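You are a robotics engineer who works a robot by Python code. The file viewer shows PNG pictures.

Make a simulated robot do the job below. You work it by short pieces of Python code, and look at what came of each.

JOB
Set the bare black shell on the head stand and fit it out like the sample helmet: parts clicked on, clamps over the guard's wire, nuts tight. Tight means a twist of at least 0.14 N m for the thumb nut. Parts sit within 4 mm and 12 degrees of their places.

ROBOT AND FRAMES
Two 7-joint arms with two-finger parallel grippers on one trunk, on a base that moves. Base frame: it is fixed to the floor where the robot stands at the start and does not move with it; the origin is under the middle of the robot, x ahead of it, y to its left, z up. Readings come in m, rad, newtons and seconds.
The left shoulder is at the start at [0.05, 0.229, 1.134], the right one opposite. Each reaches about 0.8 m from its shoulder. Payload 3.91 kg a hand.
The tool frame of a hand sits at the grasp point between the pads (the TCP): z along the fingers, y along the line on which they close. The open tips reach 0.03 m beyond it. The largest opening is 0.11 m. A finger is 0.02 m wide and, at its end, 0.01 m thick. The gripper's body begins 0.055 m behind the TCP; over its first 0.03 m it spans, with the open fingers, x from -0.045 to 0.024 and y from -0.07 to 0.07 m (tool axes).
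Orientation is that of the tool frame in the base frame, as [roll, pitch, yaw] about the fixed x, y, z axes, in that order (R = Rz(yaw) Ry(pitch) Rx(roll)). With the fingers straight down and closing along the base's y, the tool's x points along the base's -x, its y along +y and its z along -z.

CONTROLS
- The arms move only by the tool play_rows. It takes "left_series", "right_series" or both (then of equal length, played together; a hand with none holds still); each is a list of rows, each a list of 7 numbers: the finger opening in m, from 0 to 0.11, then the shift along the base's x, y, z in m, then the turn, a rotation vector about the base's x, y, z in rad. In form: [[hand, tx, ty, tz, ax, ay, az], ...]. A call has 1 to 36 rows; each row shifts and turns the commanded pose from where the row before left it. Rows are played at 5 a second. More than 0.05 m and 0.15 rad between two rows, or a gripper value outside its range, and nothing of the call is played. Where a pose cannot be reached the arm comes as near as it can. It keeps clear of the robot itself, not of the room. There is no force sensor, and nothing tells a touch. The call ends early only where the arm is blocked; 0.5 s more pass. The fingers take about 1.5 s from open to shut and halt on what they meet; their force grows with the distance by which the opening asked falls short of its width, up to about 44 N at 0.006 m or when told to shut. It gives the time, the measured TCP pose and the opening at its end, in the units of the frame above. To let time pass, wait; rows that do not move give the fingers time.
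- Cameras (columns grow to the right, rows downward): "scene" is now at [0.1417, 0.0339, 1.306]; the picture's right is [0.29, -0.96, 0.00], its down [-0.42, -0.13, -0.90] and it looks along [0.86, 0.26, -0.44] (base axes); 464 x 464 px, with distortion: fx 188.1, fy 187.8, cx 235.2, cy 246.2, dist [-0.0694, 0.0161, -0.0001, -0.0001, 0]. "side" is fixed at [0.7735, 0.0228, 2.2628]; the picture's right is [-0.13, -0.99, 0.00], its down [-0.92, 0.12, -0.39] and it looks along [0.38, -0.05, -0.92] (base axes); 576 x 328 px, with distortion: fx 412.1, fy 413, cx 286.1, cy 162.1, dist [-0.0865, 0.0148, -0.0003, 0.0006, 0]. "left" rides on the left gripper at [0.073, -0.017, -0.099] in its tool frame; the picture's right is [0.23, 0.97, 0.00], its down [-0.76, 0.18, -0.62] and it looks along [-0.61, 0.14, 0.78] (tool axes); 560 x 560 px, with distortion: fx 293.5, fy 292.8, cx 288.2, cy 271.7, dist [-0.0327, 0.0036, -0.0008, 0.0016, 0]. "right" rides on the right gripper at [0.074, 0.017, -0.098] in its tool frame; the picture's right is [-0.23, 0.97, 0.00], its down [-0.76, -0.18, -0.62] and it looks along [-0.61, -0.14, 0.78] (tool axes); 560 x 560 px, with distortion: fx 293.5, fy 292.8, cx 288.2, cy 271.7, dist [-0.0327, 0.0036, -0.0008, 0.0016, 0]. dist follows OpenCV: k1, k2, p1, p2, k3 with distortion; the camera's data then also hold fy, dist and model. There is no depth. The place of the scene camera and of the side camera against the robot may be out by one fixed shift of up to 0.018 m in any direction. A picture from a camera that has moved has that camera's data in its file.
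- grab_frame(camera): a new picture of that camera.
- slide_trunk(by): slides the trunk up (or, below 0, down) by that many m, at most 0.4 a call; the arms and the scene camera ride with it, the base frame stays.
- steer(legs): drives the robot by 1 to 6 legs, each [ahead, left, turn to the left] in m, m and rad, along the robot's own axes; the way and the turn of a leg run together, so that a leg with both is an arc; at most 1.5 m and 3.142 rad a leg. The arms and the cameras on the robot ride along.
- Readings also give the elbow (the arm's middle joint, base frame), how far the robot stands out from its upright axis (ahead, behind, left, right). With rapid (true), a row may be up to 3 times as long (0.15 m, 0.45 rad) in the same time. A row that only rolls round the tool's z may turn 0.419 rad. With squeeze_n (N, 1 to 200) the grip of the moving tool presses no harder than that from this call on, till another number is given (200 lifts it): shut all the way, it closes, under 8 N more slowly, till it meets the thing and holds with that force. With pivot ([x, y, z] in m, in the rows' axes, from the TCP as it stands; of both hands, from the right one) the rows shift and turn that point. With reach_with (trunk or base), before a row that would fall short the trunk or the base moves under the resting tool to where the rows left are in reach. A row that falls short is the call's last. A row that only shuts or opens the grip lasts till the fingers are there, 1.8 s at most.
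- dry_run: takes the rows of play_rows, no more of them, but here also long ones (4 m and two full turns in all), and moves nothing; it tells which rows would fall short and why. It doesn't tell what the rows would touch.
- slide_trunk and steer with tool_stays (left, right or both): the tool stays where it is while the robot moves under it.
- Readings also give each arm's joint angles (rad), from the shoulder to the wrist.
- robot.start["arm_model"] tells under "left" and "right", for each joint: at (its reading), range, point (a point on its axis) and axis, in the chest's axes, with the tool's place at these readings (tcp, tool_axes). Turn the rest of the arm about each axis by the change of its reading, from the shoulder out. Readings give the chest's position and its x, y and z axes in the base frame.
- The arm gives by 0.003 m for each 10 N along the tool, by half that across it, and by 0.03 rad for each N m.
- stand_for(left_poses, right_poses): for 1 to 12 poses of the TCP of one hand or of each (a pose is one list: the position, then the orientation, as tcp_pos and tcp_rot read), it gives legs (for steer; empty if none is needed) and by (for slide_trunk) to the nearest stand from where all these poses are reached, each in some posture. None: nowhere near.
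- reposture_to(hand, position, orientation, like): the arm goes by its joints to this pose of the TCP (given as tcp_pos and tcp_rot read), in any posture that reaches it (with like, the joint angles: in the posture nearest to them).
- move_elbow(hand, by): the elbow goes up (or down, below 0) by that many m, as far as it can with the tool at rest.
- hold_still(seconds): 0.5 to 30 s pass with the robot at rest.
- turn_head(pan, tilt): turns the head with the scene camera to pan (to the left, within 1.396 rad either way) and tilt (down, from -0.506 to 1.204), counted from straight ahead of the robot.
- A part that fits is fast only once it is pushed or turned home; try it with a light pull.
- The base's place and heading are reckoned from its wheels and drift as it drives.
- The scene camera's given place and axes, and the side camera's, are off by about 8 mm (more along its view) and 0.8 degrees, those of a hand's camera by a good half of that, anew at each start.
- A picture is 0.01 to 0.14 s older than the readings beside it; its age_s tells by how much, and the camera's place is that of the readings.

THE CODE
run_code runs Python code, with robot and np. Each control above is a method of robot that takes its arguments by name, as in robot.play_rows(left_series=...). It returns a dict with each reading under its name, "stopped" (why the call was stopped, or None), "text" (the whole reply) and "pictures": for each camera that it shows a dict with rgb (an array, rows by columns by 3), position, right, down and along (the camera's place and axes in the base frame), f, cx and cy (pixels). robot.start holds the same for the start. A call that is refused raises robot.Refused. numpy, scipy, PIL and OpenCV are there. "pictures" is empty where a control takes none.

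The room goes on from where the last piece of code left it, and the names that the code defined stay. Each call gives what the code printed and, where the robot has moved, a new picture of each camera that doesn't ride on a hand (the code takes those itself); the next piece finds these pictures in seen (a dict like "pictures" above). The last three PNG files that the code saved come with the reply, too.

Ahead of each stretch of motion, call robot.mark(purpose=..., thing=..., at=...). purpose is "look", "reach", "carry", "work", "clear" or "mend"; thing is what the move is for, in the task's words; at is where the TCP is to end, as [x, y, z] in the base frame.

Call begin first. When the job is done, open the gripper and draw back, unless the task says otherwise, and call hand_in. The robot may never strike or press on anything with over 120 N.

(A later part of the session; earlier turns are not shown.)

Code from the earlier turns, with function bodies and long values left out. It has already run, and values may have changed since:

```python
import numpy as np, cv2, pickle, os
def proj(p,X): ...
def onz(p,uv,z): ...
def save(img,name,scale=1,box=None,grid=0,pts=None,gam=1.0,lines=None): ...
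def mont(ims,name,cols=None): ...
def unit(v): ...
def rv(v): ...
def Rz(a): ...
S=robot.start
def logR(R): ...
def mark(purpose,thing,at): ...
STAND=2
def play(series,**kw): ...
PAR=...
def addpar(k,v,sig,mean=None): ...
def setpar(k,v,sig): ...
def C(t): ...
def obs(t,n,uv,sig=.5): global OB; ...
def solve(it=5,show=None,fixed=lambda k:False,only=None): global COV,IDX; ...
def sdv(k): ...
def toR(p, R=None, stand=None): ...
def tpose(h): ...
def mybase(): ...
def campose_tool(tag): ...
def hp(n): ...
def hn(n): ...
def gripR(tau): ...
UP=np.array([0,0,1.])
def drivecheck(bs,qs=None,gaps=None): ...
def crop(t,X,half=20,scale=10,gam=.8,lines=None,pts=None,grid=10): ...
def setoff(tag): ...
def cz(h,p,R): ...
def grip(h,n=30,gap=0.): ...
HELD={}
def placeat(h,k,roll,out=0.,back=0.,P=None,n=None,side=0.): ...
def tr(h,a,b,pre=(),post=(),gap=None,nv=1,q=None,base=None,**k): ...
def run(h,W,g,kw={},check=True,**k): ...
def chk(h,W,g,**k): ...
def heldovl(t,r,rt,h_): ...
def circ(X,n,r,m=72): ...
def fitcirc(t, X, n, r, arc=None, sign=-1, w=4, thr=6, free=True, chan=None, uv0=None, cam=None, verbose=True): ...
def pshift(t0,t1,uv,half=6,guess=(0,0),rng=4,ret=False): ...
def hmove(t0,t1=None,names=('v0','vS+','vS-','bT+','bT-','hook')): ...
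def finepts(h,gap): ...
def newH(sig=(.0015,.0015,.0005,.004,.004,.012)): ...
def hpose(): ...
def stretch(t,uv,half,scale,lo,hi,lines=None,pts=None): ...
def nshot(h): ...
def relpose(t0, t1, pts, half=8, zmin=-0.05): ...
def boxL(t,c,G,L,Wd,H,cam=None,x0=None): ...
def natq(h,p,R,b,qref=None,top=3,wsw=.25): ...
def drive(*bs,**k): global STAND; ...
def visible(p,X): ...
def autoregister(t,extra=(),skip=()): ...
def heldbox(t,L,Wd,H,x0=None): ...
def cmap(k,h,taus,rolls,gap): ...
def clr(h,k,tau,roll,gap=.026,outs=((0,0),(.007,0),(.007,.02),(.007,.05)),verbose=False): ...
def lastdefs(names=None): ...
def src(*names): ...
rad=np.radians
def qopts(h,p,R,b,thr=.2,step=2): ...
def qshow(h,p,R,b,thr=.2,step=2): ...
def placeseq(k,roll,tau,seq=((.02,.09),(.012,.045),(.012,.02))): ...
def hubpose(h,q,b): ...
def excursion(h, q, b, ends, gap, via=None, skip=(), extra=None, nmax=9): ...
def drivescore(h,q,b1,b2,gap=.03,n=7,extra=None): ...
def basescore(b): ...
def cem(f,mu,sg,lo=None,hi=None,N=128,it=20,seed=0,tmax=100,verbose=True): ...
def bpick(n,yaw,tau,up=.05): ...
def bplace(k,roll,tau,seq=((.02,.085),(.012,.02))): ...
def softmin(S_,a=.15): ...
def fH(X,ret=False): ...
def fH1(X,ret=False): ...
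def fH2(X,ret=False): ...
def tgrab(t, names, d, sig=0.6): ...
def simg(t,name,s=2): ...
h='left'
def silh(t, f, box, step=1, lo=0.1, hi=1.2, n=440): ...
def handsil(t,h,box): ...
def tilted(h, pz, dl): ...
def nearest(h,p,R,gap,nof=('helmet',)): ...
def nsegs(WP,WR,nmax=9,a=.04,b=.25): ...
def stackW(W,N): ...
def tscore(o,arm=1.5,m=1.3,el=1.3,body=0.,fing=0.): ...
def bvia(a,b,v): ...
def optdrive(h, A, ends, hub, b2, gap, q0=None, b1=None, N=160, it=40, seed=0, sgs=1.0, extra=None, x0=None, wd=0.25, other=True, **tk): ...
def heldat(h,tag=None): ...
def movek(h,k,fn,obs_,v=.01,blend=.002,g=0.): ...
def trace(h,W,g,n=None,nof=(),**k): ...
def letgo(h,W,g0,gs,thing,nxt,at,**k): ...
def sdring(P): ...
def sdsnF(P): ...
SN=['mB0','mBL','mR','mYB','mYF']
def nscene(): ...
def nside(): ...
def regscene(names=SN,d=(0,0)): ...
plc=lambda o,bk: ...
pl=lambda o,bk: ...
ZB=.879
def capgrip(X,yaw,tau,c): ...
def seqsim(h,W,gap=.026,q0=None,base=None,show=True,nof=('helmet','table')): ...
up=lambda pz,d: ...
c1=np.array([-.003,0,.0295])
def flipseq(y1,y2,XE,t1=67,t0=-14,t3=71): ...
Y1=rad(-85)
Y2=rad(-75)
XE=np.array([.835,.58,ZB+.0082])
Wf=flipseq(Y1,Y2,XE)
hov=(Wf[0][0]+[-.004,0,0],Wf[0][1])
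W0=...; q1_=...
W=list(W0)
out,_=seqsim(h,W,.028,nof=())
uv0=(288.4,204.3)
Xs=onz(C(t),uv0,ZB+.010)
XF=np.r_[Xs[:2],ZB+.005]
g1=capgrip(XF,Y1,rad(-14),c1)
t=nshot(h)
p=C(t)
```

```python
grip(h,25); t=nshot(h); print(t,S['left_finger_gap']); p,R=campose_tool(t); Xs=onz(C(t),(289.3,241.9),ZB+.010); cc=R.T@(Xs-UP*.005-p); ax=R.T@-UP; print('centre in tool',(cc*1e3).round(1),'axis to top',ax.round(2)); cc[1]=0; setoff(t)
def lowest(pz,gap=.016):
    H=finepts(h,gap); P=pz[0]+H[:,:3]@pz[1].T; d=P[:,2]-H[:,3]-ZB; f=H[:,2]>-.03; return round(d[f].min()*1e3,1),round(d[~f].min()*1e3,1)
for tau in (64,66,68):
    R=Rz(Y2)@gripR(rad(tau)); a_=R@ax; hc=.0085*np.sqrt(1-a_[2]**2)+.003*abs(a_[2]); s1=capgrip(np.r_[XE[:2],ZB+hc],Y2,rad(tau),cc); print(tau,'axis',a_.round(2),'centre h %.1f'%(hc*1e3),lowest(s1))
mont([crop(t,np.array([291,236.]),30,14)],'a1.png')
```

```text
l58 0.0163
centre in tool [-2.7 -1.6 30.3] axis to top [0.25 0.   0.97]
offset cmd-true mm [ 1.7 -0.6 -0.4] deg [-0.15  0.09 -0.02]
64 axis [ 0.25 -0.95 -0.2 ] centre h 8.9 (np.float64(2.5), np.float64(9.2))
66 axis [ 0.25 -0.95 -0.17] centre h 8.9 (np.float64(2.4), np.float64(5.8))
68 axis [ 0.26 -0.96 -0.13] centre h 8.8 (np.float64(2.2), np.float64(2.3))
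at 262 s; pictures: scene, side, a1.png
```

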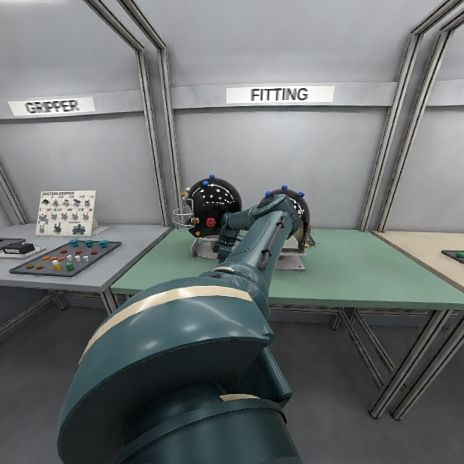

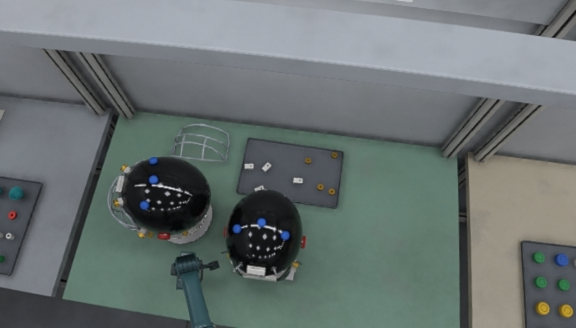

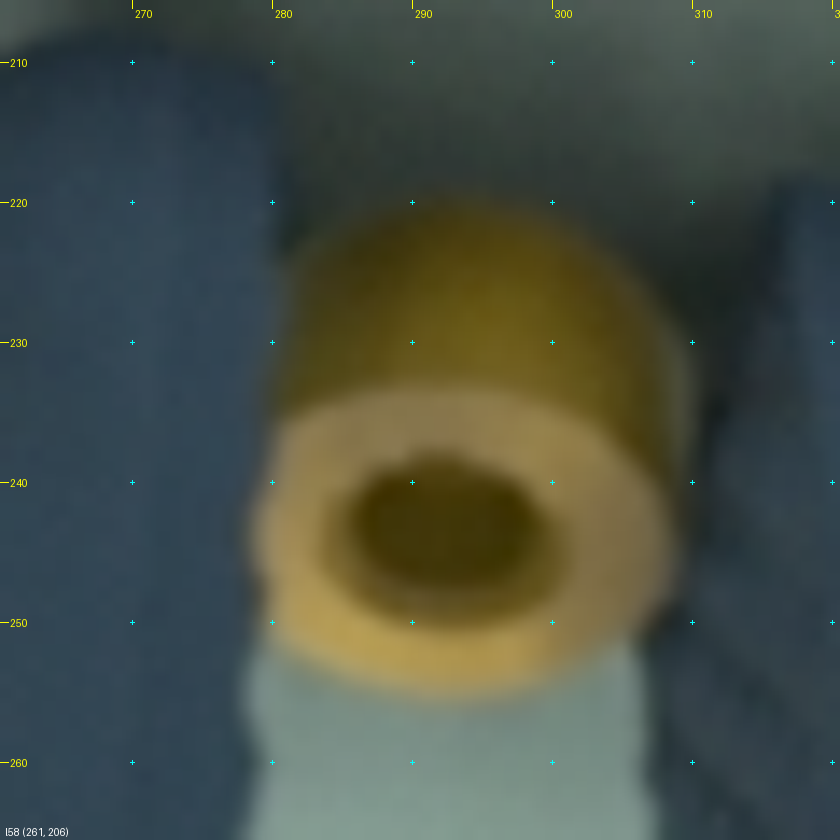

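```python
Xs=onz(C(t),(292.2,244.3),ZB+.010); cc=R.T@0 if False else campose_tool(t)[1].T@(Xs-UP*.005-campose_tool(t)[0]); print(cc*1e3); cc[1]=0
s1=capgrip(np.r_[XE[:2],ZB+.0092],Y2,rad(67),cc); print(lowest(s1)); a=tpose(h)
mid=capgrip(np.r_[(XE[:2]+XF[:2])/2,ZB+.024],(Y1+Y2)/2,rad(20),cc); W=[a,up(a,.008),cz(h,*mid),cz(h,*up(s1,.008)),cz(h,*up(s1,.004))]
r=chk(h,W,.016); mark('mend','fallen yellow cap',toR(s1[0])); run(h,W,0.,blend=.02); t=nshot(h); setoff(t); print(t,lowest(campose_tool(t)))
run(h,[tpose(h),cz(h,*s1)],0.,v=.008); t=nshot(h); print(t,lowest(campose_tool(t))); mont([save(C(t),None,1.5),crop(t,np.array([291,236.]),30,14)],'a1.png')
```

```text
[-4.0362  0.2219 30.5843]
(np.float64(3.9), np.float64(5.7))
left 13 rows margin 0.18 (j1) err 0.000 0.00 clear 0.045 self 0.117 hand 0.007 table row 0 q [ 2.79  1.35  1.53  1.06  1.47  1.65 -2.46]
left at [0.8263 0.6206 0.9074] meas-cmd mm [ 1.7 -0.2 -0. ] deg [-0.17 -0.16  0.  ] gap 0.016 q [ 2.62  1.37  1.64  1.04  1.53  1.69 -2.46] elb [0.61 0.62 1.17] cz 1.1325
offset cmd-true mm [-0.9 -0.1 -0.2] deg [ 0.11  0.12 -0.  ]
l59 (np.float64(7.8), np.float64(9.1))
left at [0.8213 0.6214 0.904 ] meas-cmd mm [-0.8  0.1  0.3] deg [-0.29 -0.06 -0.12] gap 0.016 q [ 2.62  1.37  1.64  1.04  1.53  1.68 -2.47] elb [0.61 0.63 1.17] cz 1.1324
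l60 (np.float64(4.0), np.float64(5.5))
at 265 s; pictures: scene, side, a1.png
```

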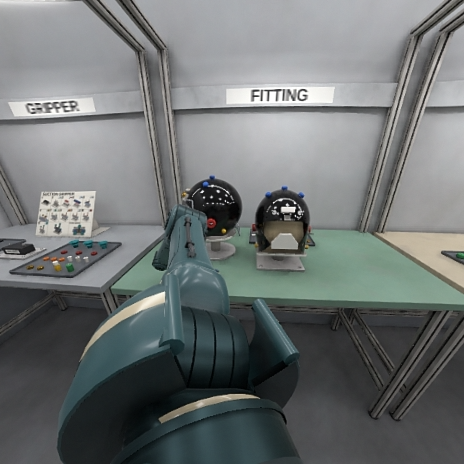

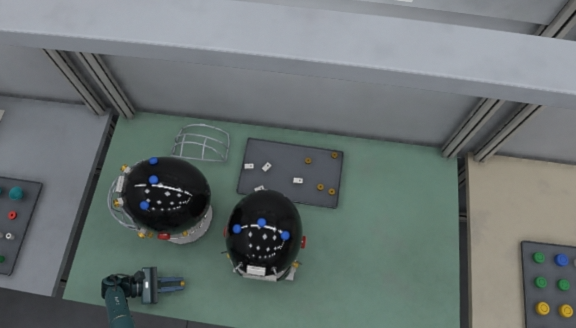

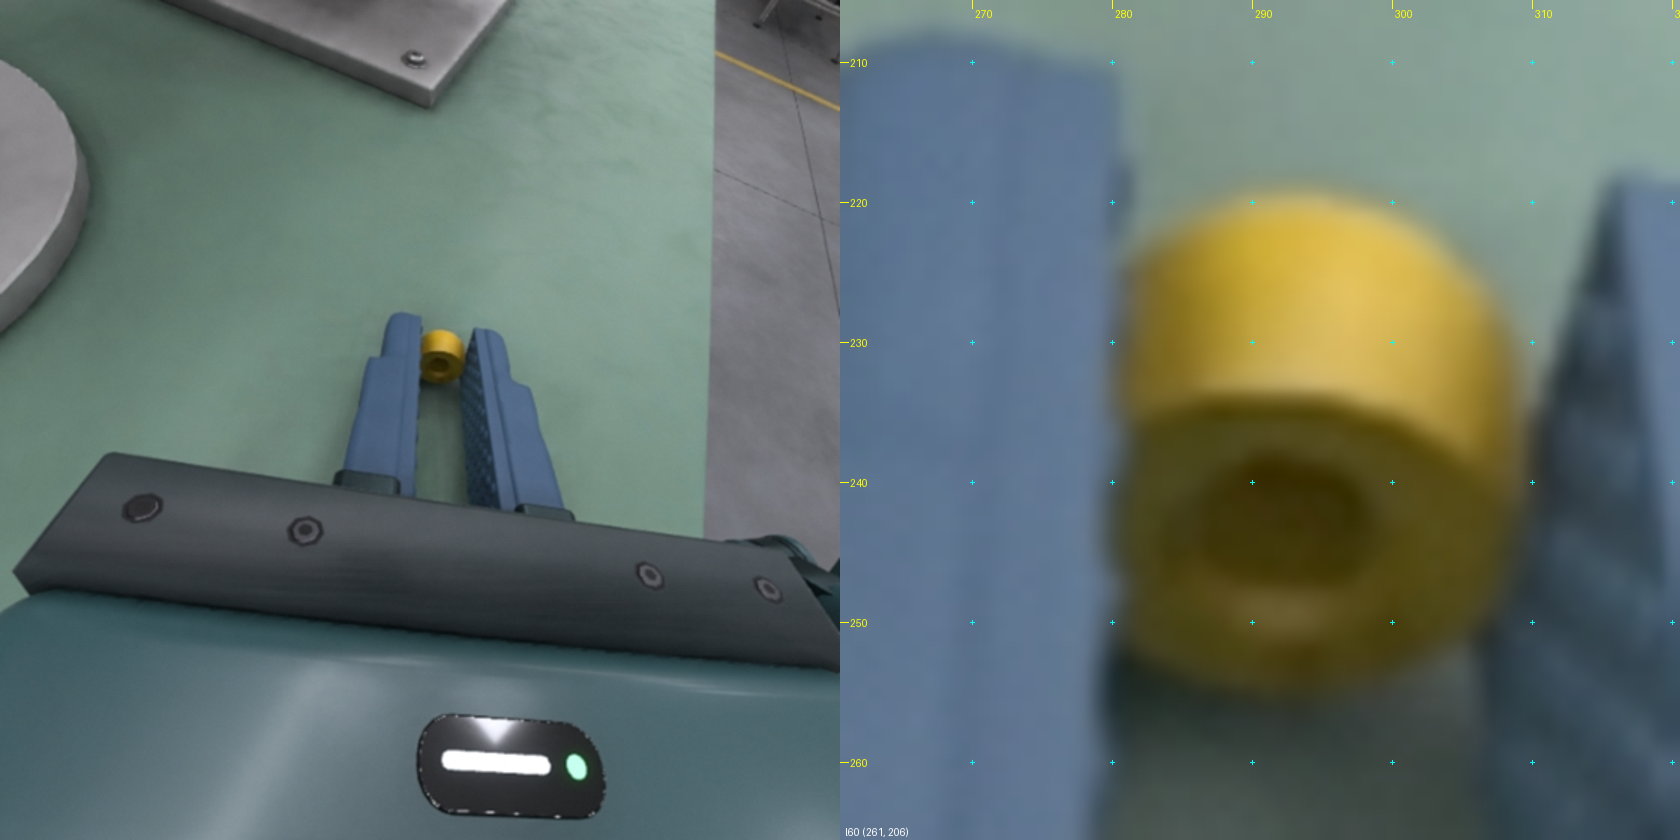

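```python
play({h:[[.0215,0,0,0,0,0,0]]},squeeze_n=200); t1=nshot(h); print(t1,S['left_finger_gap']); p=C(t1)
a_=Rz(Y2)@[1.,0,0]; Xc=np.r_[XE[:2],ZB+.0085]
def capL(t,Xc,a_): p=C(t); return [proj(p,circ(Xc+a_*d,a_,r_)) for d,r_ in((-.005,.0085),(.003,.0085),(.005,.007),(-.005,.0042))]
mont([crop(t1,np.array([291,236.]),30,14),crop(t1,np.array([291,236.]),30,14,lines=capL(t1,Xc,a_))],'a1.png')
```

```text
l61 0.0218
at 266 s; pictures: scene, side, a1.png
```

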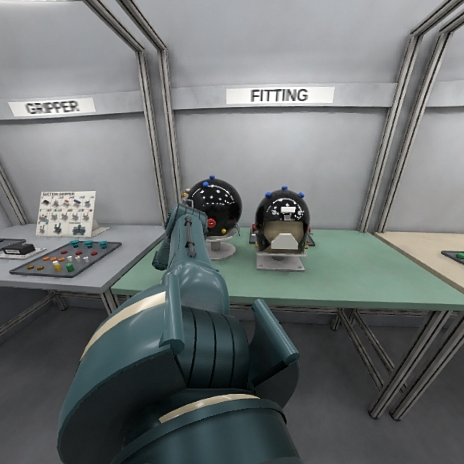

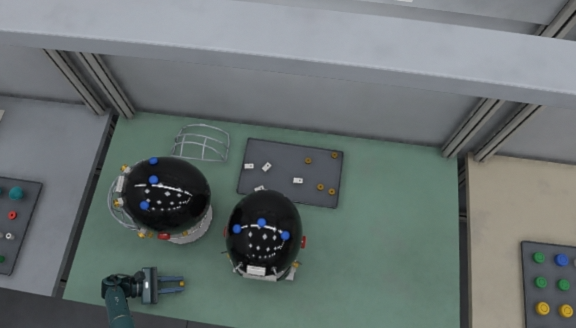

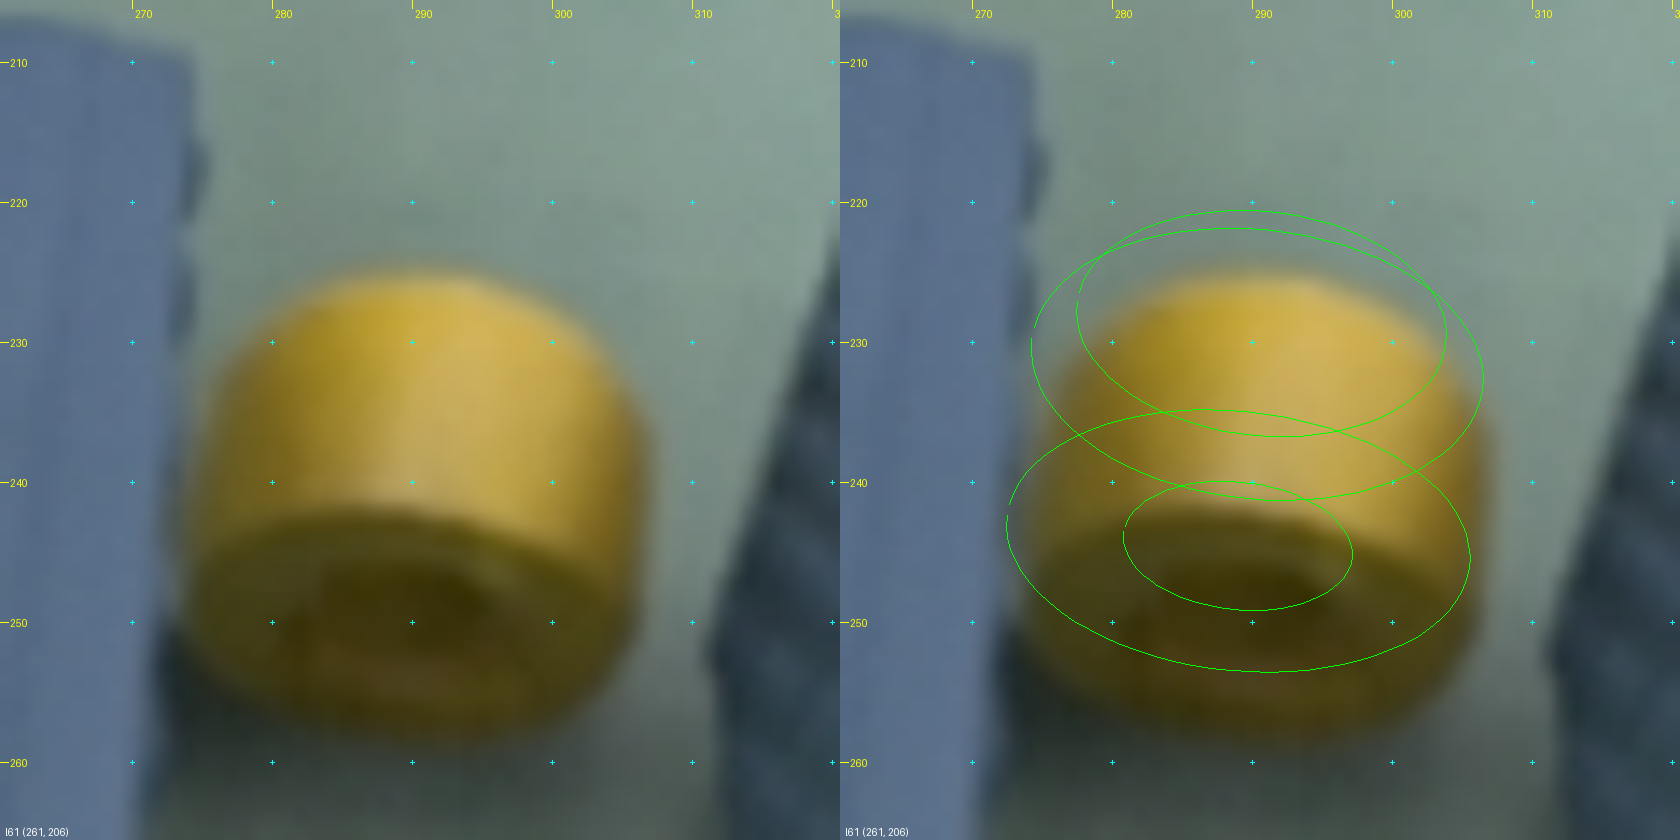

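```python
Xs=onz(C(t1),(289.8,250.7),ZB+.0085); Xc=Xs+a_*.005; setoff(t1); p,R=campose_tool(t1); c0=R.T@(Xc-p); print(Xc,c0*1e3)
def grip2(Xs,tau=-15,h0=.001,low=.0014):
    R=Rz(Y2)@gripR(rad(tau)); cor=Xs+a_*h0; cor[2]=ZB+low+.02*np.sin(rad(-tau)); return cor-R@[-.01,0,.03],R
g2=grip2(Xs); c2=g2[1].T@(Xc-g2[0]); print(c2*1e3,lowest(g2,.024)); W=[tpose(h)]
for f_ in (.25,.5,.75,1.):
    pz=capgrip(Xc,Y2,rad(67-82*f_),c0+(c2-c0)*f_); pz=up(pz,max(0,.0045-lowest(pz,.024)[0]*1e-3)); W.append(cz(h,*pz))
r=chk(h,W,.025); run(h,W,.025,blend=.01); t=nshot(h); print(t,lowest(campose_tool(t),.024))
mont([crop(t,np.array([291,236.]),30,14),crop(t,np.array([291,236.]),30,14,lines=capL(t,Xc,a_))],'a1.png')
```

```text
offset cmd-true mm [ 0.4 -0.4 -0.5] deg [ 0.01  0.07 -0.05]
[0.8333 0.5832 0.8875] [-6.0449 -0.4035 28.2893]
[-6.6342 -0.     27.1067] (np.float64(1.4), np.float64(69.8))
left 13 rows margin 0.37 (j1) err 0.000 0.00 clear 0.064 self 0.111 hand 0.003 table row 1 q [ 1.82  0.64  1.85  1.21  0.95  1.18 -1.81]
left at [0.8327 0.5859 0.9148] meas-cmd mm [0.2 0.1 0.2] deg [-0.12 -0.06  0.01] gap 0.025 q [ 1.83  0.65  1.85  1.21  0.94  1.18 -1.81] elb [0.6  0.39 1.19] cz 1.1324
l62 (np.float64(4.3), np.float64(72.8))
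at 269 s; pictures: scene, side, a1.png
```

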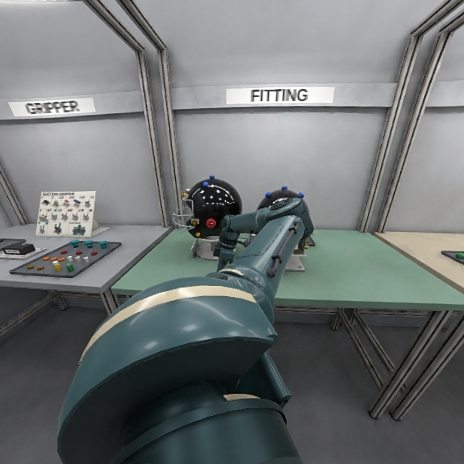

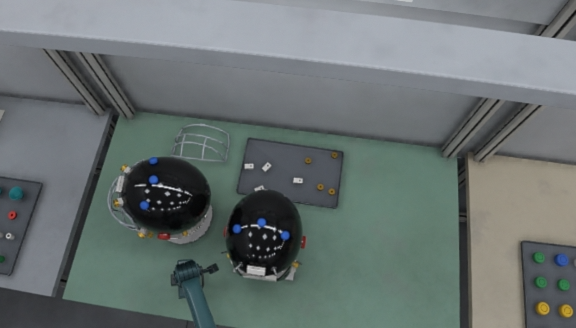

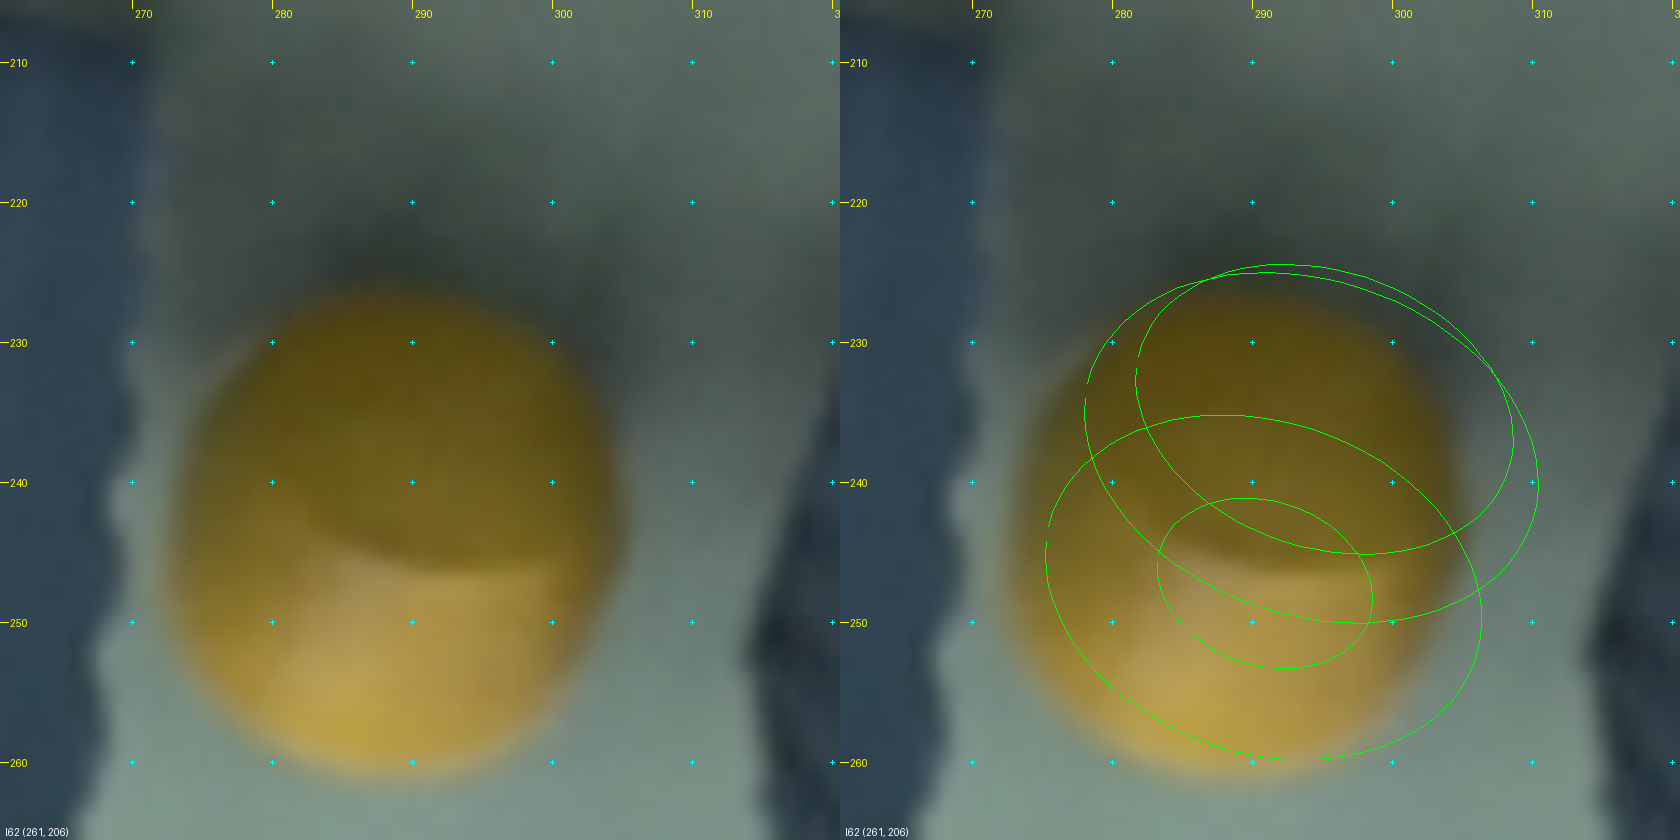

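```python
Xs=onz(C(t),(291.,236.3),ZB+.0085)-a_*.010; setoff(t); g2=grip2(Xs); run(h,[tpose(h),cz(h,*g2)],.025,v=.008); grip(h,44); t=nshot(h); print(t,S['left_finger_gap'],lowest(campose_tool(t)))
p,R=campose_tool(t); mont([stretch(t,np.array([291,242.]),30,14,20,170),crop(t,np.array([291,242.]),30,14,lines=capL(t,Xs+a_*.005,a_))],'a1.png'); print(R.T@(Xs-p)*1e3,R.T@a_)
```

```text
offset cmd-true mm [-0.3 -0.7 -0.3] deg [ 0.13  0.11 -0.01]
left at [0.8331 0.5889 0.9101] meas-cmd mm [ 0.2  1.2 -1.6] deg [-0.24 -0.1  -0.03] gap 0.025 q [ 1.82  0.66  1.86  1.2   0.94  1.17 -1.81] elb [0.6  0.4  1.19] cz 1.1324
l63 0.0154 (np.float64(0.4), np.float64(68.6))
[-10.8165  -0.1654  27.3206] [ 0.9643  0.0005 -0.2649]
at 270 s; pictures: scene, side, a1.png
```

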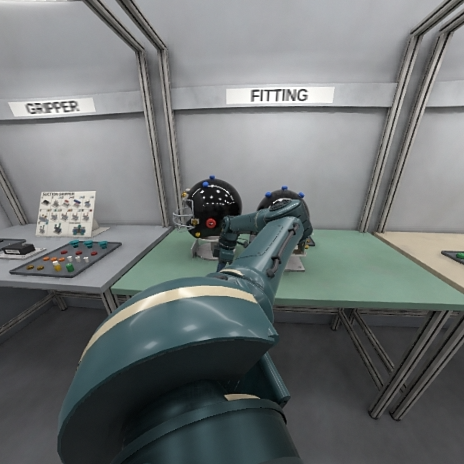

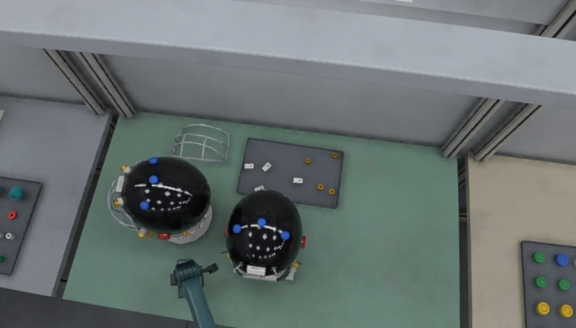

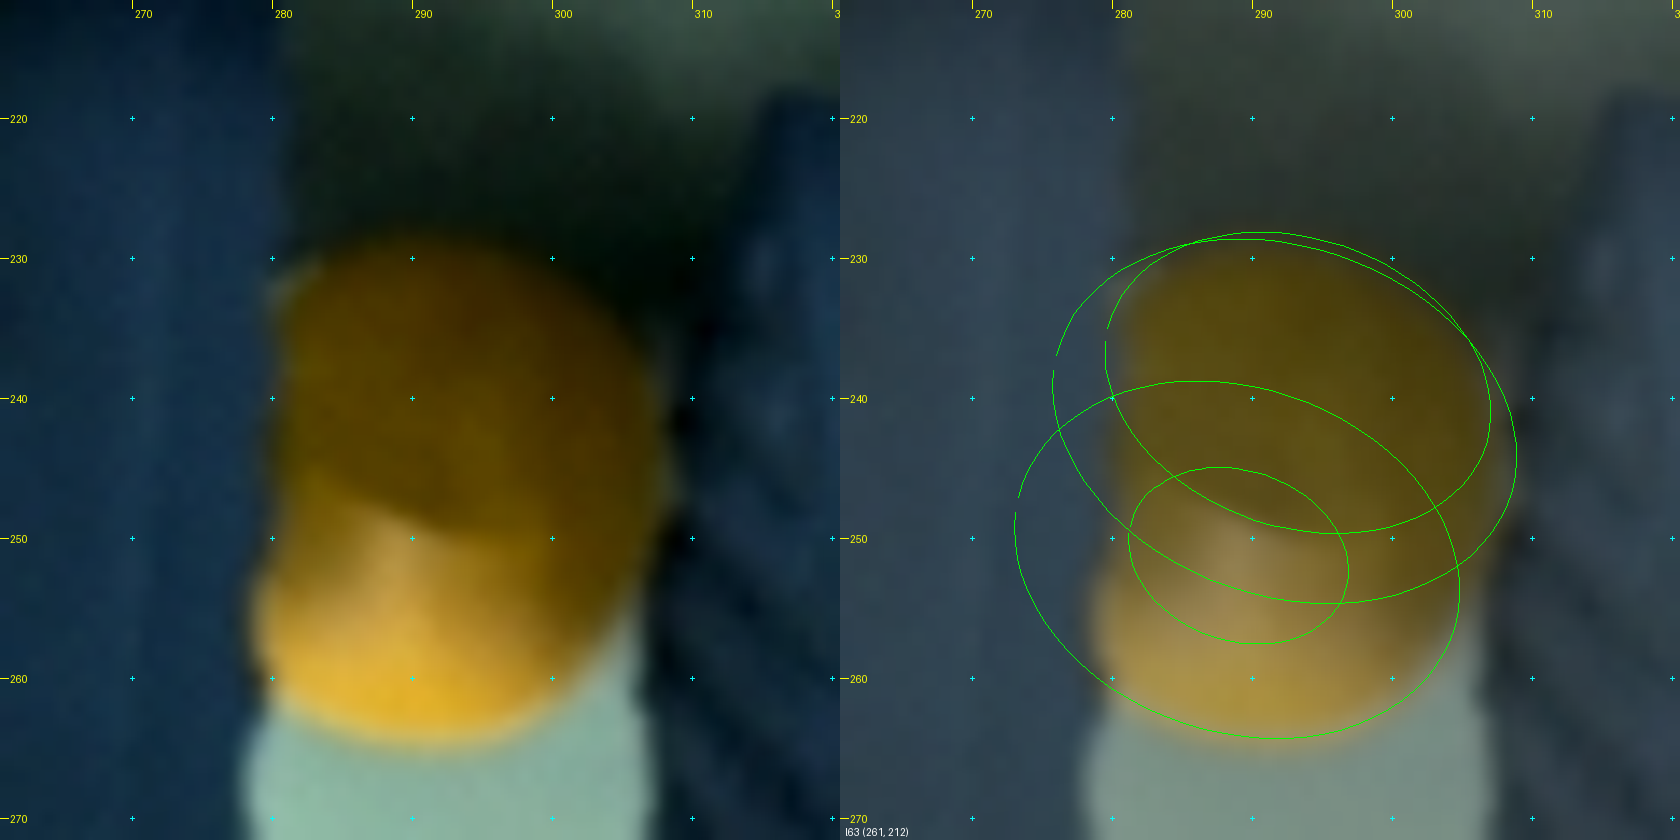

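```python
c_=R.T@(Xs-p); n_=unit(R.T@a_*[1,0,1]); HELD[h]=(c_,np.c_[np.cross([0,-1.,0],n_),[0,-1.,0],n_]); k='snB-'
v_=PAR['obj','H'].copy(); newH(); v_[:2]+=[-.0005,.0006]; v_[5]+=rad(.3); setpar(('obj','H'),v_,(.0015,.0015,.0005,.004,.004,.012))
for dl in (0,-1.5):
  for ro in (92,96):
    print(dl,ro,[(o,bk,{k_:v[0] for k_,v in nearest(h,*tilted(h,placeat(h,k,rad(ro),o,bk),rad(dl)),.016).items()}) for o,bk in((0,0),(.008,0),(.008,.024),(.008,.05))])
ROLL=rad(94); DL=0.; pl=lambda o,bk:placeat(h,k,ROLL,o,bk); a=tpose(h); A=[a,up(a,.03)]
W,qe,s=tr(h,a,pl(0,0),A[1:],[pl(.016,.11),pl(.008,.05),pl(.008,.022)],gap=.016,nv=2,N=160,it=6,longway=False)
hub=(np.array([.80,.56,.97]),rv(logR(pl(0,0)[1]@a[1].T)*.45)@a[1])
PL=optdrive(h,A,[pl(.016,.11),pl(.008,.05),pl(.008,.022),pl(0,0)],hub,np.array([.16,.42,-1.15]),.016,body=.5,fing=.5,wd=.3,arm=1.3)
```

```text
0 92 [(0, 0, {'table': 25.8, 'sample': 14.8, 'helmet': 7.9}), (0.008, 0, {'table': 22.4, 'sample': 10.1, 'helmet': 14.5}), (0.008, 0.024, {'table': 23.1, 'sample': 10.5, 'helmet': 12.8}), (0.008, 0.05, {'table': 24.0, 'sample': 16.1, 'helmet': 31.0})]
0 96 [(0, 0, {'table': 32.5, 'sample': 9.9, 'helmet': 10.8}), (0.008, 0, {'table': 29.2, 'sample': 4.7, 'helmet': 16.4}), (0.008, 0.024, {'table': 31.4, 'sample': 6.0, 'helmet': 15.4}), (0.008, 0.05, {'table': 33.9, 'sample': 12.4, 'helmet': 33.9})]
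-1.5 92 [(0, 0, {'table': 24.5, 'sample': 13.4, 'helmet': 10.2}), (0.008, 0, {'table': 21.1, 'sample': 8.2, 'helmet': 16.7}), (0.008, 0.024, {'table': 21.9, 'sample': 8.0, 'helmet': 14.7}), (0.008, 0.05, {'table': 22.7, 'sample': 13.6, 'helmet': 32.7})]
-1.5 96 [(0, 0, {'table': 31.1, 'sample': 8.0, 'helmet': 12.6}), (0.008, 0, {'table': 27.7, 'sample': 3.0, 'helmet': 17.8}), (0.008, 0.024, {'table': 30.0, 'sample': 3.2, 'helmet': 17.3}), (0.008, 0.05, {'table': 32.4, 'sample': 9.8, 'helmet': 35.5})]
0.13 m 0.13 arm 1.82 self 6.44 body 0.93 fing 0.76 err 0.26 el 1.50 rows 26 q [ 2.93  1.52  2.5   0.87  1.59  0.74 -0.6 ]
cem 40 its best 0.814
m 1.31 arm 3.05 self 7.14 body 2.76 fing 1.87 err 1.50 el 2.40 rows 13 q [ 2.12  0.66  1.74  1.57  1.35  1.61 -0.79]
m 1.30 arm 1.60 self 7.72 body 0.53 fing 0.56 err 1.50 el 2.26 rows 14 q [ 2.54  1.25  2.17  1.15  2.15  1.23 -0.56]
[1. 1. 1. 1. 1.] b2 [ 0.156  0.405 -1.171  1.132] drive 0.09 hub [0.758 0.504 0.962] -> [0.817 0.443 0.962]
at 270 s; pictures: none, as the robot has not moved
```

```python
ROLL=rad(93); r=chk(h,PL['W1'],.016); mark('mend','fallen yellow cap',toR(pl(0,0)[0])); run(h,PL['W1'],0.); drivecheck([PL['b2']]); drive(PL['b2']); t=nshot(h); print(t,S['left_finger_gap']); p=C(t); ts=nscene()
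ks=['snB-','bS-','bSt-','bT-','bTt-']
mont([save(p,None,1.7,gam=.7,pts=[proj(p,hp(k_)) for k_ in ks],lines=heldovl(t,.0085,.007,.010)),crop(ts,PAR['p','mR']+[0,-.1,.03],68,7,pts=[proj(C(ts),PAR['p',n]) for n in SN])],'a1.png')
```

```text
left 15 rows margin 0.38 (j6) err 0.000 0.00 clear 0.076 self 0.110 hand 0.020 table row 0 q [ 2.13  0.66  1.74  1.57  1.34  1.6  -0.79]
left at [0.7537 0.5199 0.963 ] meas-cmd mm [0.2 0.3 0.9] deg [ 0.09 -0.17 -0.22] gap 0.0154 q [ 2.13  0.66  1.74  1.57  1.34  1.6  -0.79] elb [0.59 0.42 1.25] cz 1.1324
wheel-leg 0.712  edge 0.356 | left hand 0.047 helmet arm 0.082 end [0.82 0.44 0.96] | right hand 0.155 sample arm 0.138 end [ 0.25 -0.1   1.19]
legs [[0.087 0.028 0.011]] base [ 0.1592  0.3995 -1.1653  1.1328] stand 13 t 275.2
l64 0.0154
at 275 s; pictures: scene, side, a1.png
```

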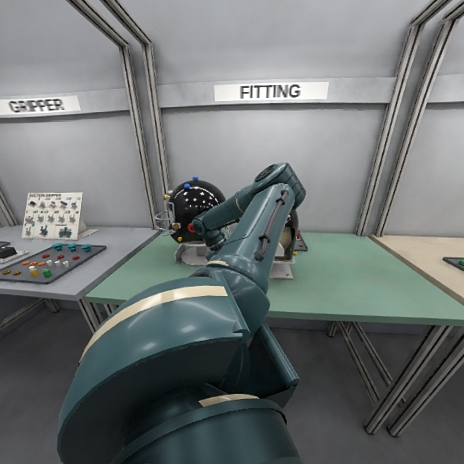

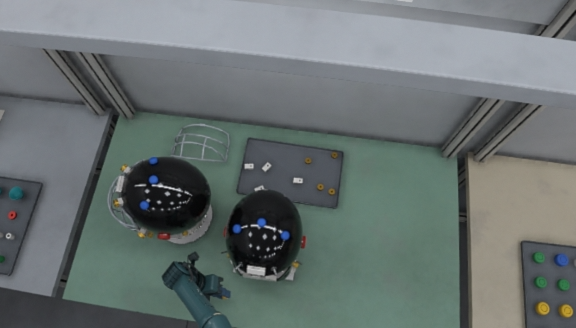

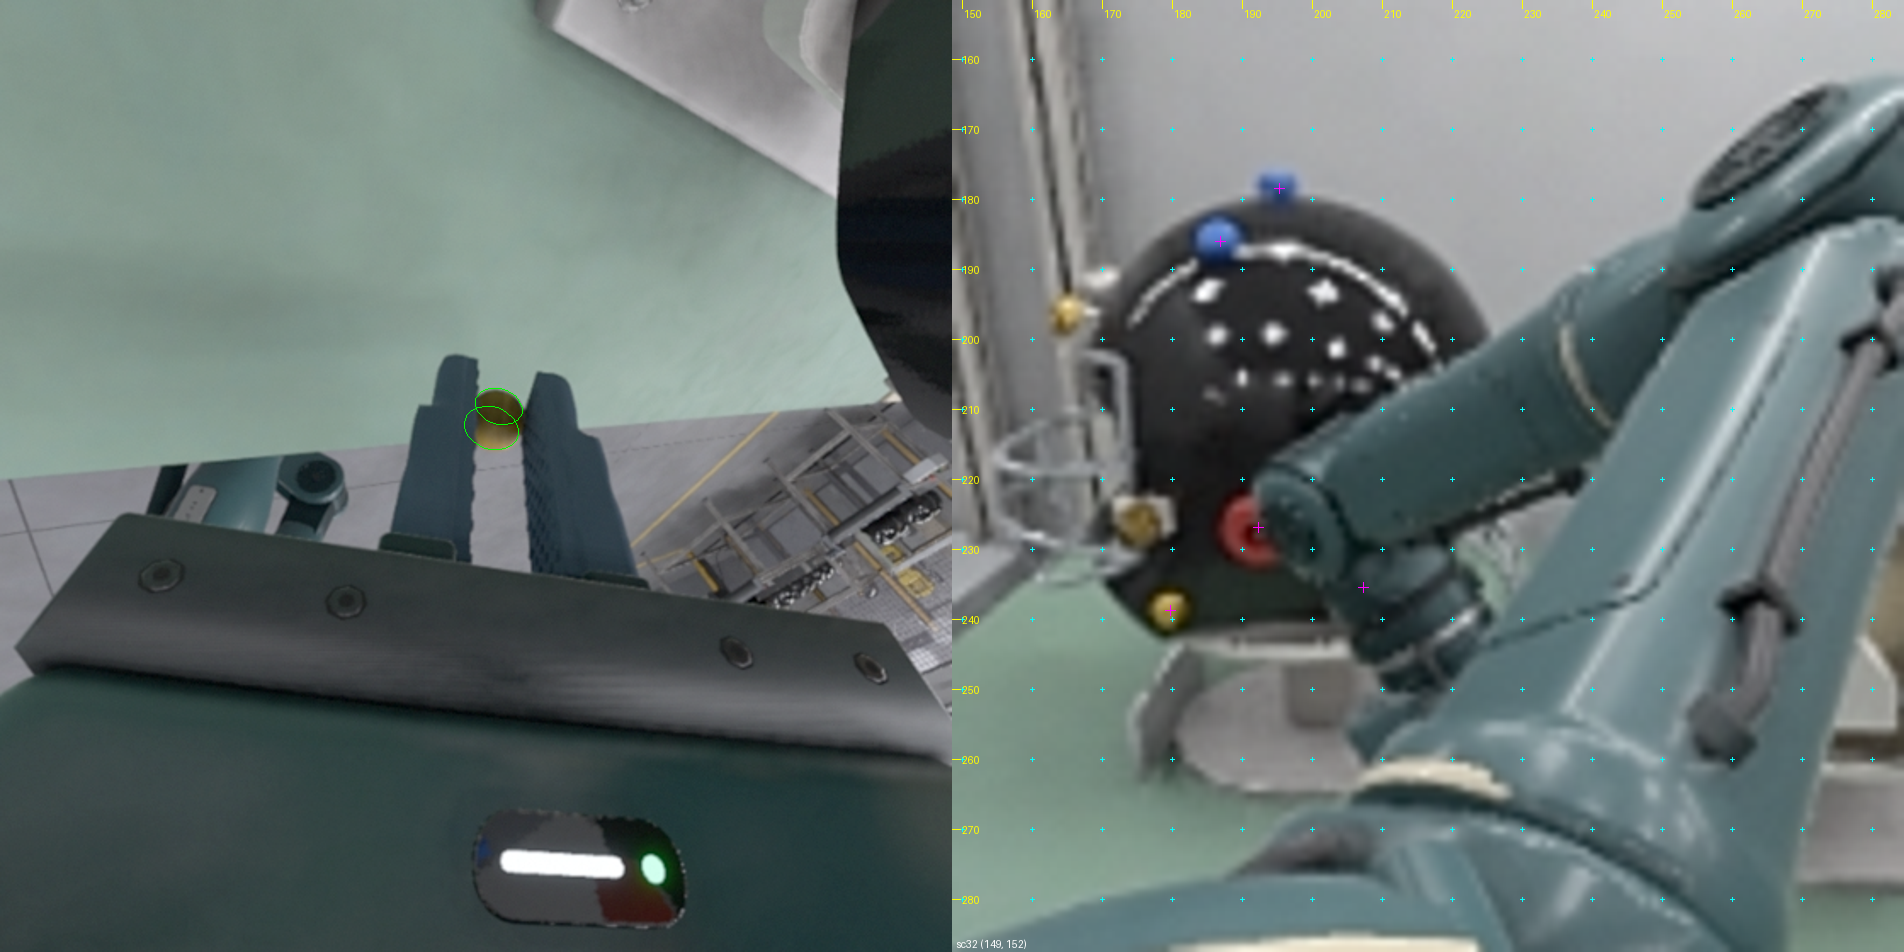

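```python
tgrab(ts,['mB0','mBL','mYF'],np.array([0,0.])); a=tpose(h)
W,qe,s=tr(h,a,pl(.012,.085),[],[pl(.018,.11)],gap=.016,nv=1,near=[3],longway=False); r=chk(h,W,.016); out,_=seqsim(h,W+[pl(.008,.05),pl(.008,.022),pl(0,0)],.016,nof=())
if s>.8 and min(v[0] for o in out[:3] for v in o[3].values())>14:
    run(h,W,0.); t=nshot(h); print(t); p=C(t); uv,L_=fitcirc(t,hp(k),hn(k),.008,arc=[(130,410)],w=4,thr=3)
    mont([save(p,None,1.7,gam=.6,pts=[proj(p,hp(k_)) for k_ in ks]),crop(t,hp(k),50,9,gam=.5,pts=[proj(p,hp(k))],lines=[L_])],'a1.png')
```

```text
mB0 [-0.2  0.1] mBL [-0.5 -0.2] mYF [-0.3 -0.3] sc32 3 rms 0.14 worst mBL [0.1 0.1] | nuis [0. 0. 0.] [-0.01  0.   -0.  ]
base [ 0.1576  0.3982 -1.1659  1.1328] sd [6.5 7.9 9. ]
1.00 m 1.04 arm 1.80 self 7.45 body 1.57 fing 1.36 err 1.50 el 3.03 rows 12 q [ 2.67  1.17  1.85  1.46  2.22  1.53 -0.63]
left 13 rows margin 0.30 (j1) err 0.000 0.00 clear 0.046 self 0.113 hand 0.020 helmet row 7 q [ 2.67  1.17  1.85  1.46  2.22  1.53 -0.63]
1 m 0.37 arm 0.073 self 7.39 err 1.5 [ 2.41  0.95  1.72  1.54  1.74  1.64 -0.69] {'sample': (36.3, [81, -17, -108]), 'helmet': (23.3, [10, 19, 30])}
2 m 0.29 arm 0.045 self 8.40 err 1.5 [ 2.67  1.16  1.78  1.52  2.22  1.61 -0.64] {'sample': (37.1, [81, -17, -108]), 'helmet': (19.3, [-10, 19, 30]), 'table': (25.1, [81, -17, -108])}
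3 m 0.29 arm 0.046 self 8.90 err 1.5 [ 2.67  1.17  1.85  1.46  2.22  1.53 -0.63] {'table': (25.8, [81, -17, -108]), 'sample': (22.9, [24, 61, -55]), 'helmet': (22.6, [-10, 19, 30])}
4 m 0.30 arm 0.046 self 8.94 err 1.5 [ 2.67  1.2   1.95  1.35  2.19  1.41 -0.62] {'table': (26.4, [81, -17, -108]), 'sample': (14.6, [24, 61, -78]), 'helmet': (8.3, [-10, 19, 30])}
5 m 0.31 arm 0.045 self 9.03 err 1.5 [ 2.65  1.25  2.04  1.23  2.15  1.3  -0.6 ] {'table': (25.1, [81, -17, -108]), 'sample': (7.4, [24, 61, -102]), 'helmet': (7.8, [-10, -19, 30])}
6 m 0.32 arm 0.041 self 9.09 err 1.5 [ 2.64  1.28  2.14  1.15  2.11  1.22 -0.6 ] {'table': (26.3, [81, -17, -108]), 'sample': (10.9, [24, 61, -102]), 'helmet': (-2.1, [-10, -19, 30])}
left at [0.955  0.5057 0.9828] meas-cmd mm [ 1.2  1.3 -0.1] deg [ 0.24 -0.21 -0.08] gap 0.0154 q [ 2.6   1.17  1.88  1.44  2.25  1.55 -0.61] elb [0.68 0.52 1.22] cz 1.1315
l65
l65 shift [-1.2  2.6] r 7.8 n 61 med 0.29
at 279 s; pictures: scene, side, a1.png
```

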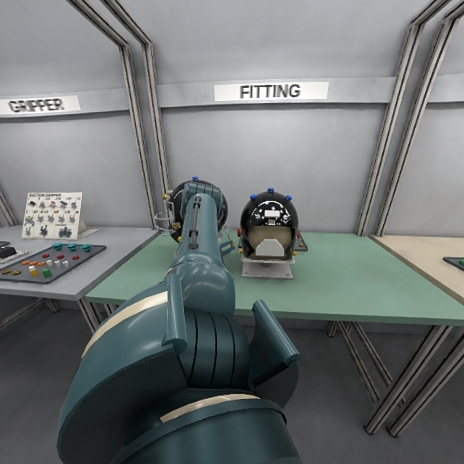

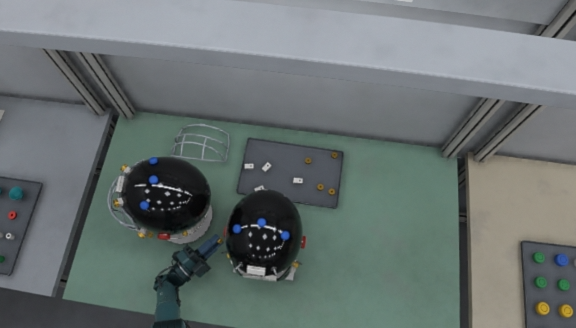

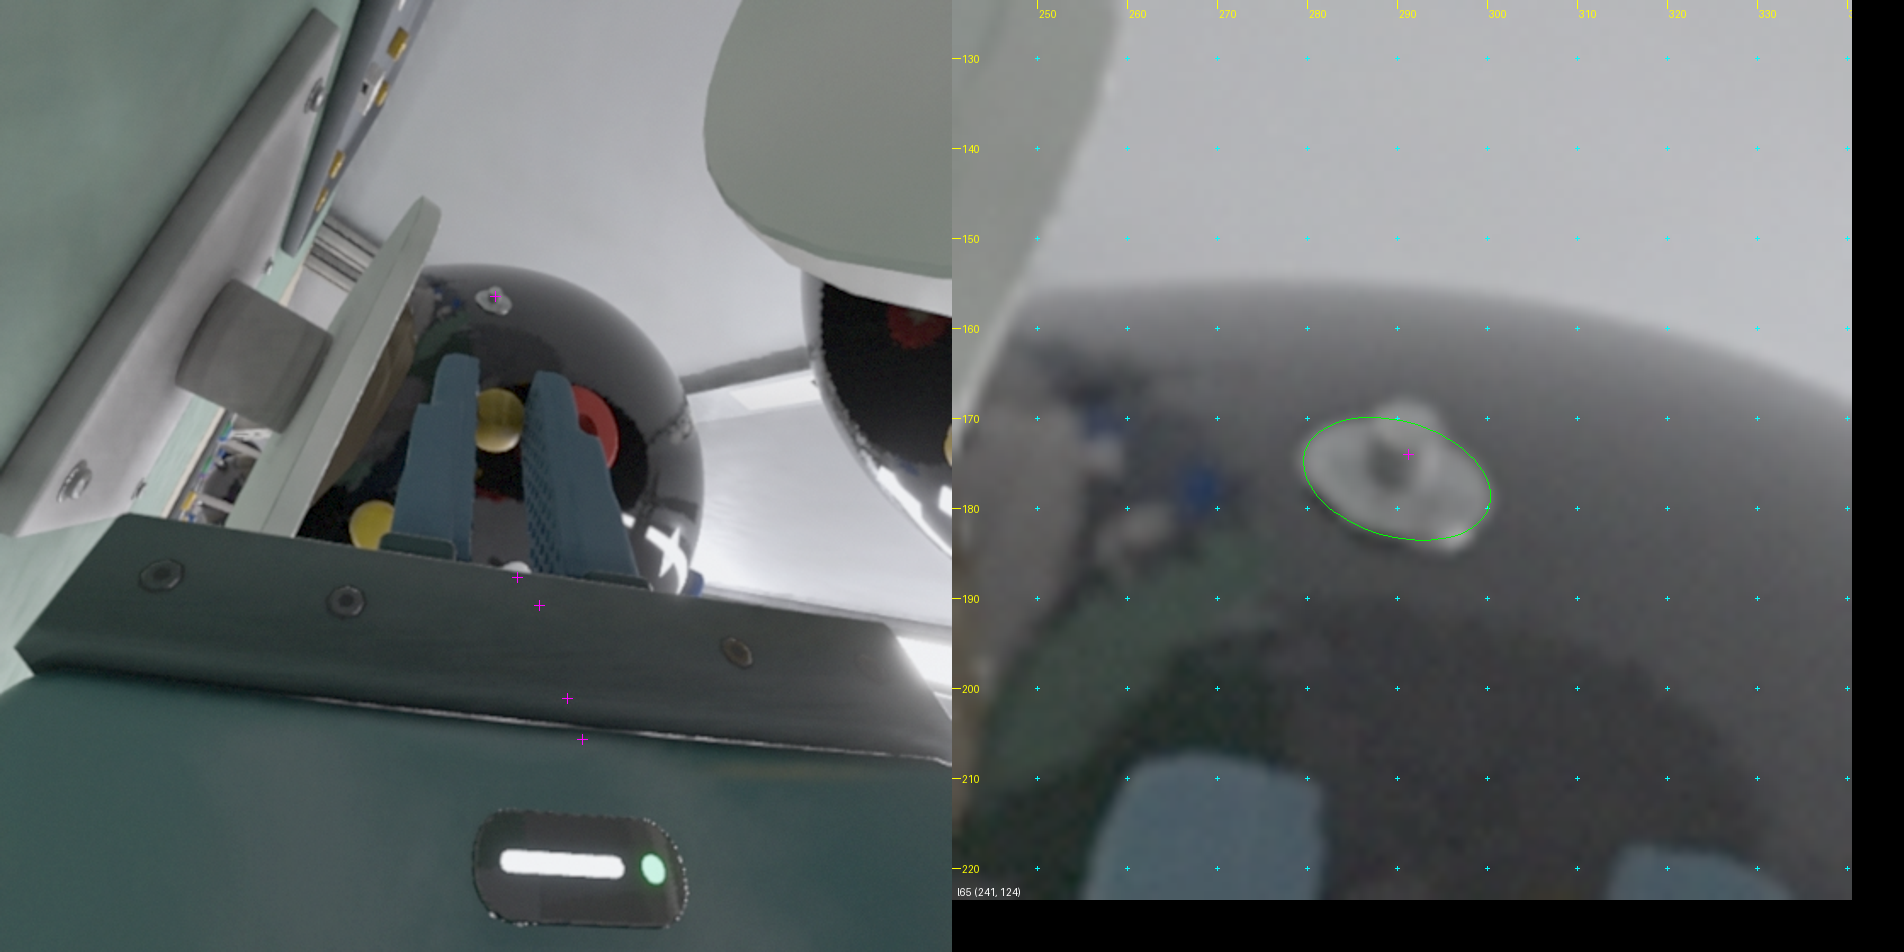

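```python
obs(t,'H:'+k,uv,.4); print([kk[1] for kk in PAR if kk[0]=='p'])
for nm,us in (('scrBL',{'l35':(184.2,50.3),'l65':(185.8,57.3)}),('scrFL',{'l35':(45.5,290.),'l65':(43.3,284.)})):
    d=pshift('l35','l65',us['l35'],9,guess=np.round(np.array(us['l65'])-us['l35']),rng=4,ret=True); print(nm,d)
    X=onz(C('l35'),us['l35'],ZB+.012); print(X); addpar(('p',nm),X,[.02,.02,.003]); obs('l35',nm,us['l35'],.4); obs('l65',nm,np.array(us['l35'])+d[0],.4)
solve(3,show=('l35',t)); print(mybase(),sdv(('dr',STAND))); hpose(); setoff(t)
W=[tpose(h),cz(h,*pl(.009,.05)),cz(h,*pl(.008,.027))]; run(h,W,0.,v=.025); t=nshot(h); print(t); p=C(t); hmove('sd15')
uv,L_=fitcirc(t,hp(k),hn(k),.0079,arc=[(-60,100)],w=3,thr=3,free=False)
mont([crop(t,np.array([290,230.]),40,12,gam=.5,pts=[proj(p,hp(k))],lines=[L_]+heldovl(t,.0085,.007,.010))],'a1.png')
```

```text
['B1', 'B2', 'R1', 'R2', 'Y1', 'Y2', 'Y3', 'Y4', 'N1', 'N2', 'N3', 'N4', 'C1', 'C2', 'C4', 'BU', 'baseFR', 'baseBR', 'baseFL', 'screwFR', 'restFL', 'restFR', 'restBR', 'restBL', 'mB0', 'mBL', 'mR', 'mYB', 'mYF', 'mNS', 'mNT', 'B3', 'C3', 'screwFL', 'screwBR', 'Y1_35', 'R1t', 'R1_37', 'BU_38', 'Y3_39', 'R2_40', 'Y4_41']
scrBL (array([3.1633, 6.1301]), 0.9351345300674438)
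[1.0961 0.3834 0.891 ]
scrFL (array([-0.513 , -5.6193]), 0.9544159173965454)
[0.9105 0.3838 0.891 ]
l35 3 rms 0.11 worst H18_:snB- [0.1 0.1] | nuis [ 0.1  0.  -0.1] [-0.02  0.    0.03]
l65 3 rms 0.06 worst scrFL [0.  0.1] | nuis [0.2 0.1 0.1] [ 0.01  0.01 -0.03]
[ 0.159   0.3967 -1.1639  1.1315] [0.0024 0.0069 0.0077]
H [0.9941 0.3279 1.0748] [   0.12    0.03 -179.93]
offset cmd-true mm [-1.1 -1.5 -0.1] deg [-0.22  0.18  0.12]
left at [1.0006 0.4766 0.9836] meas-cmd mm [-1.   1.8  1.6] deg [-0.09 -0.35  0.07] gap 0.0154 q [ 2.58  1.22  2.05  1.26  2.21  1.35 -0.59] elb [0.68 0.52 1.2 ] cz 1.1315
l66
shell moved mm:  v0(-0.4,0.3) vS+(-1.3,-0.0) vS-(0.4,0.5) bT+(-1.9,3.4) bT-(0.5,3.4) hook(11.7,-6.4)?
l66 shift [0.6 1.6] r 7.9 n 32 med 0.31
at 280 s; pictures: scene, side, a1.png
```

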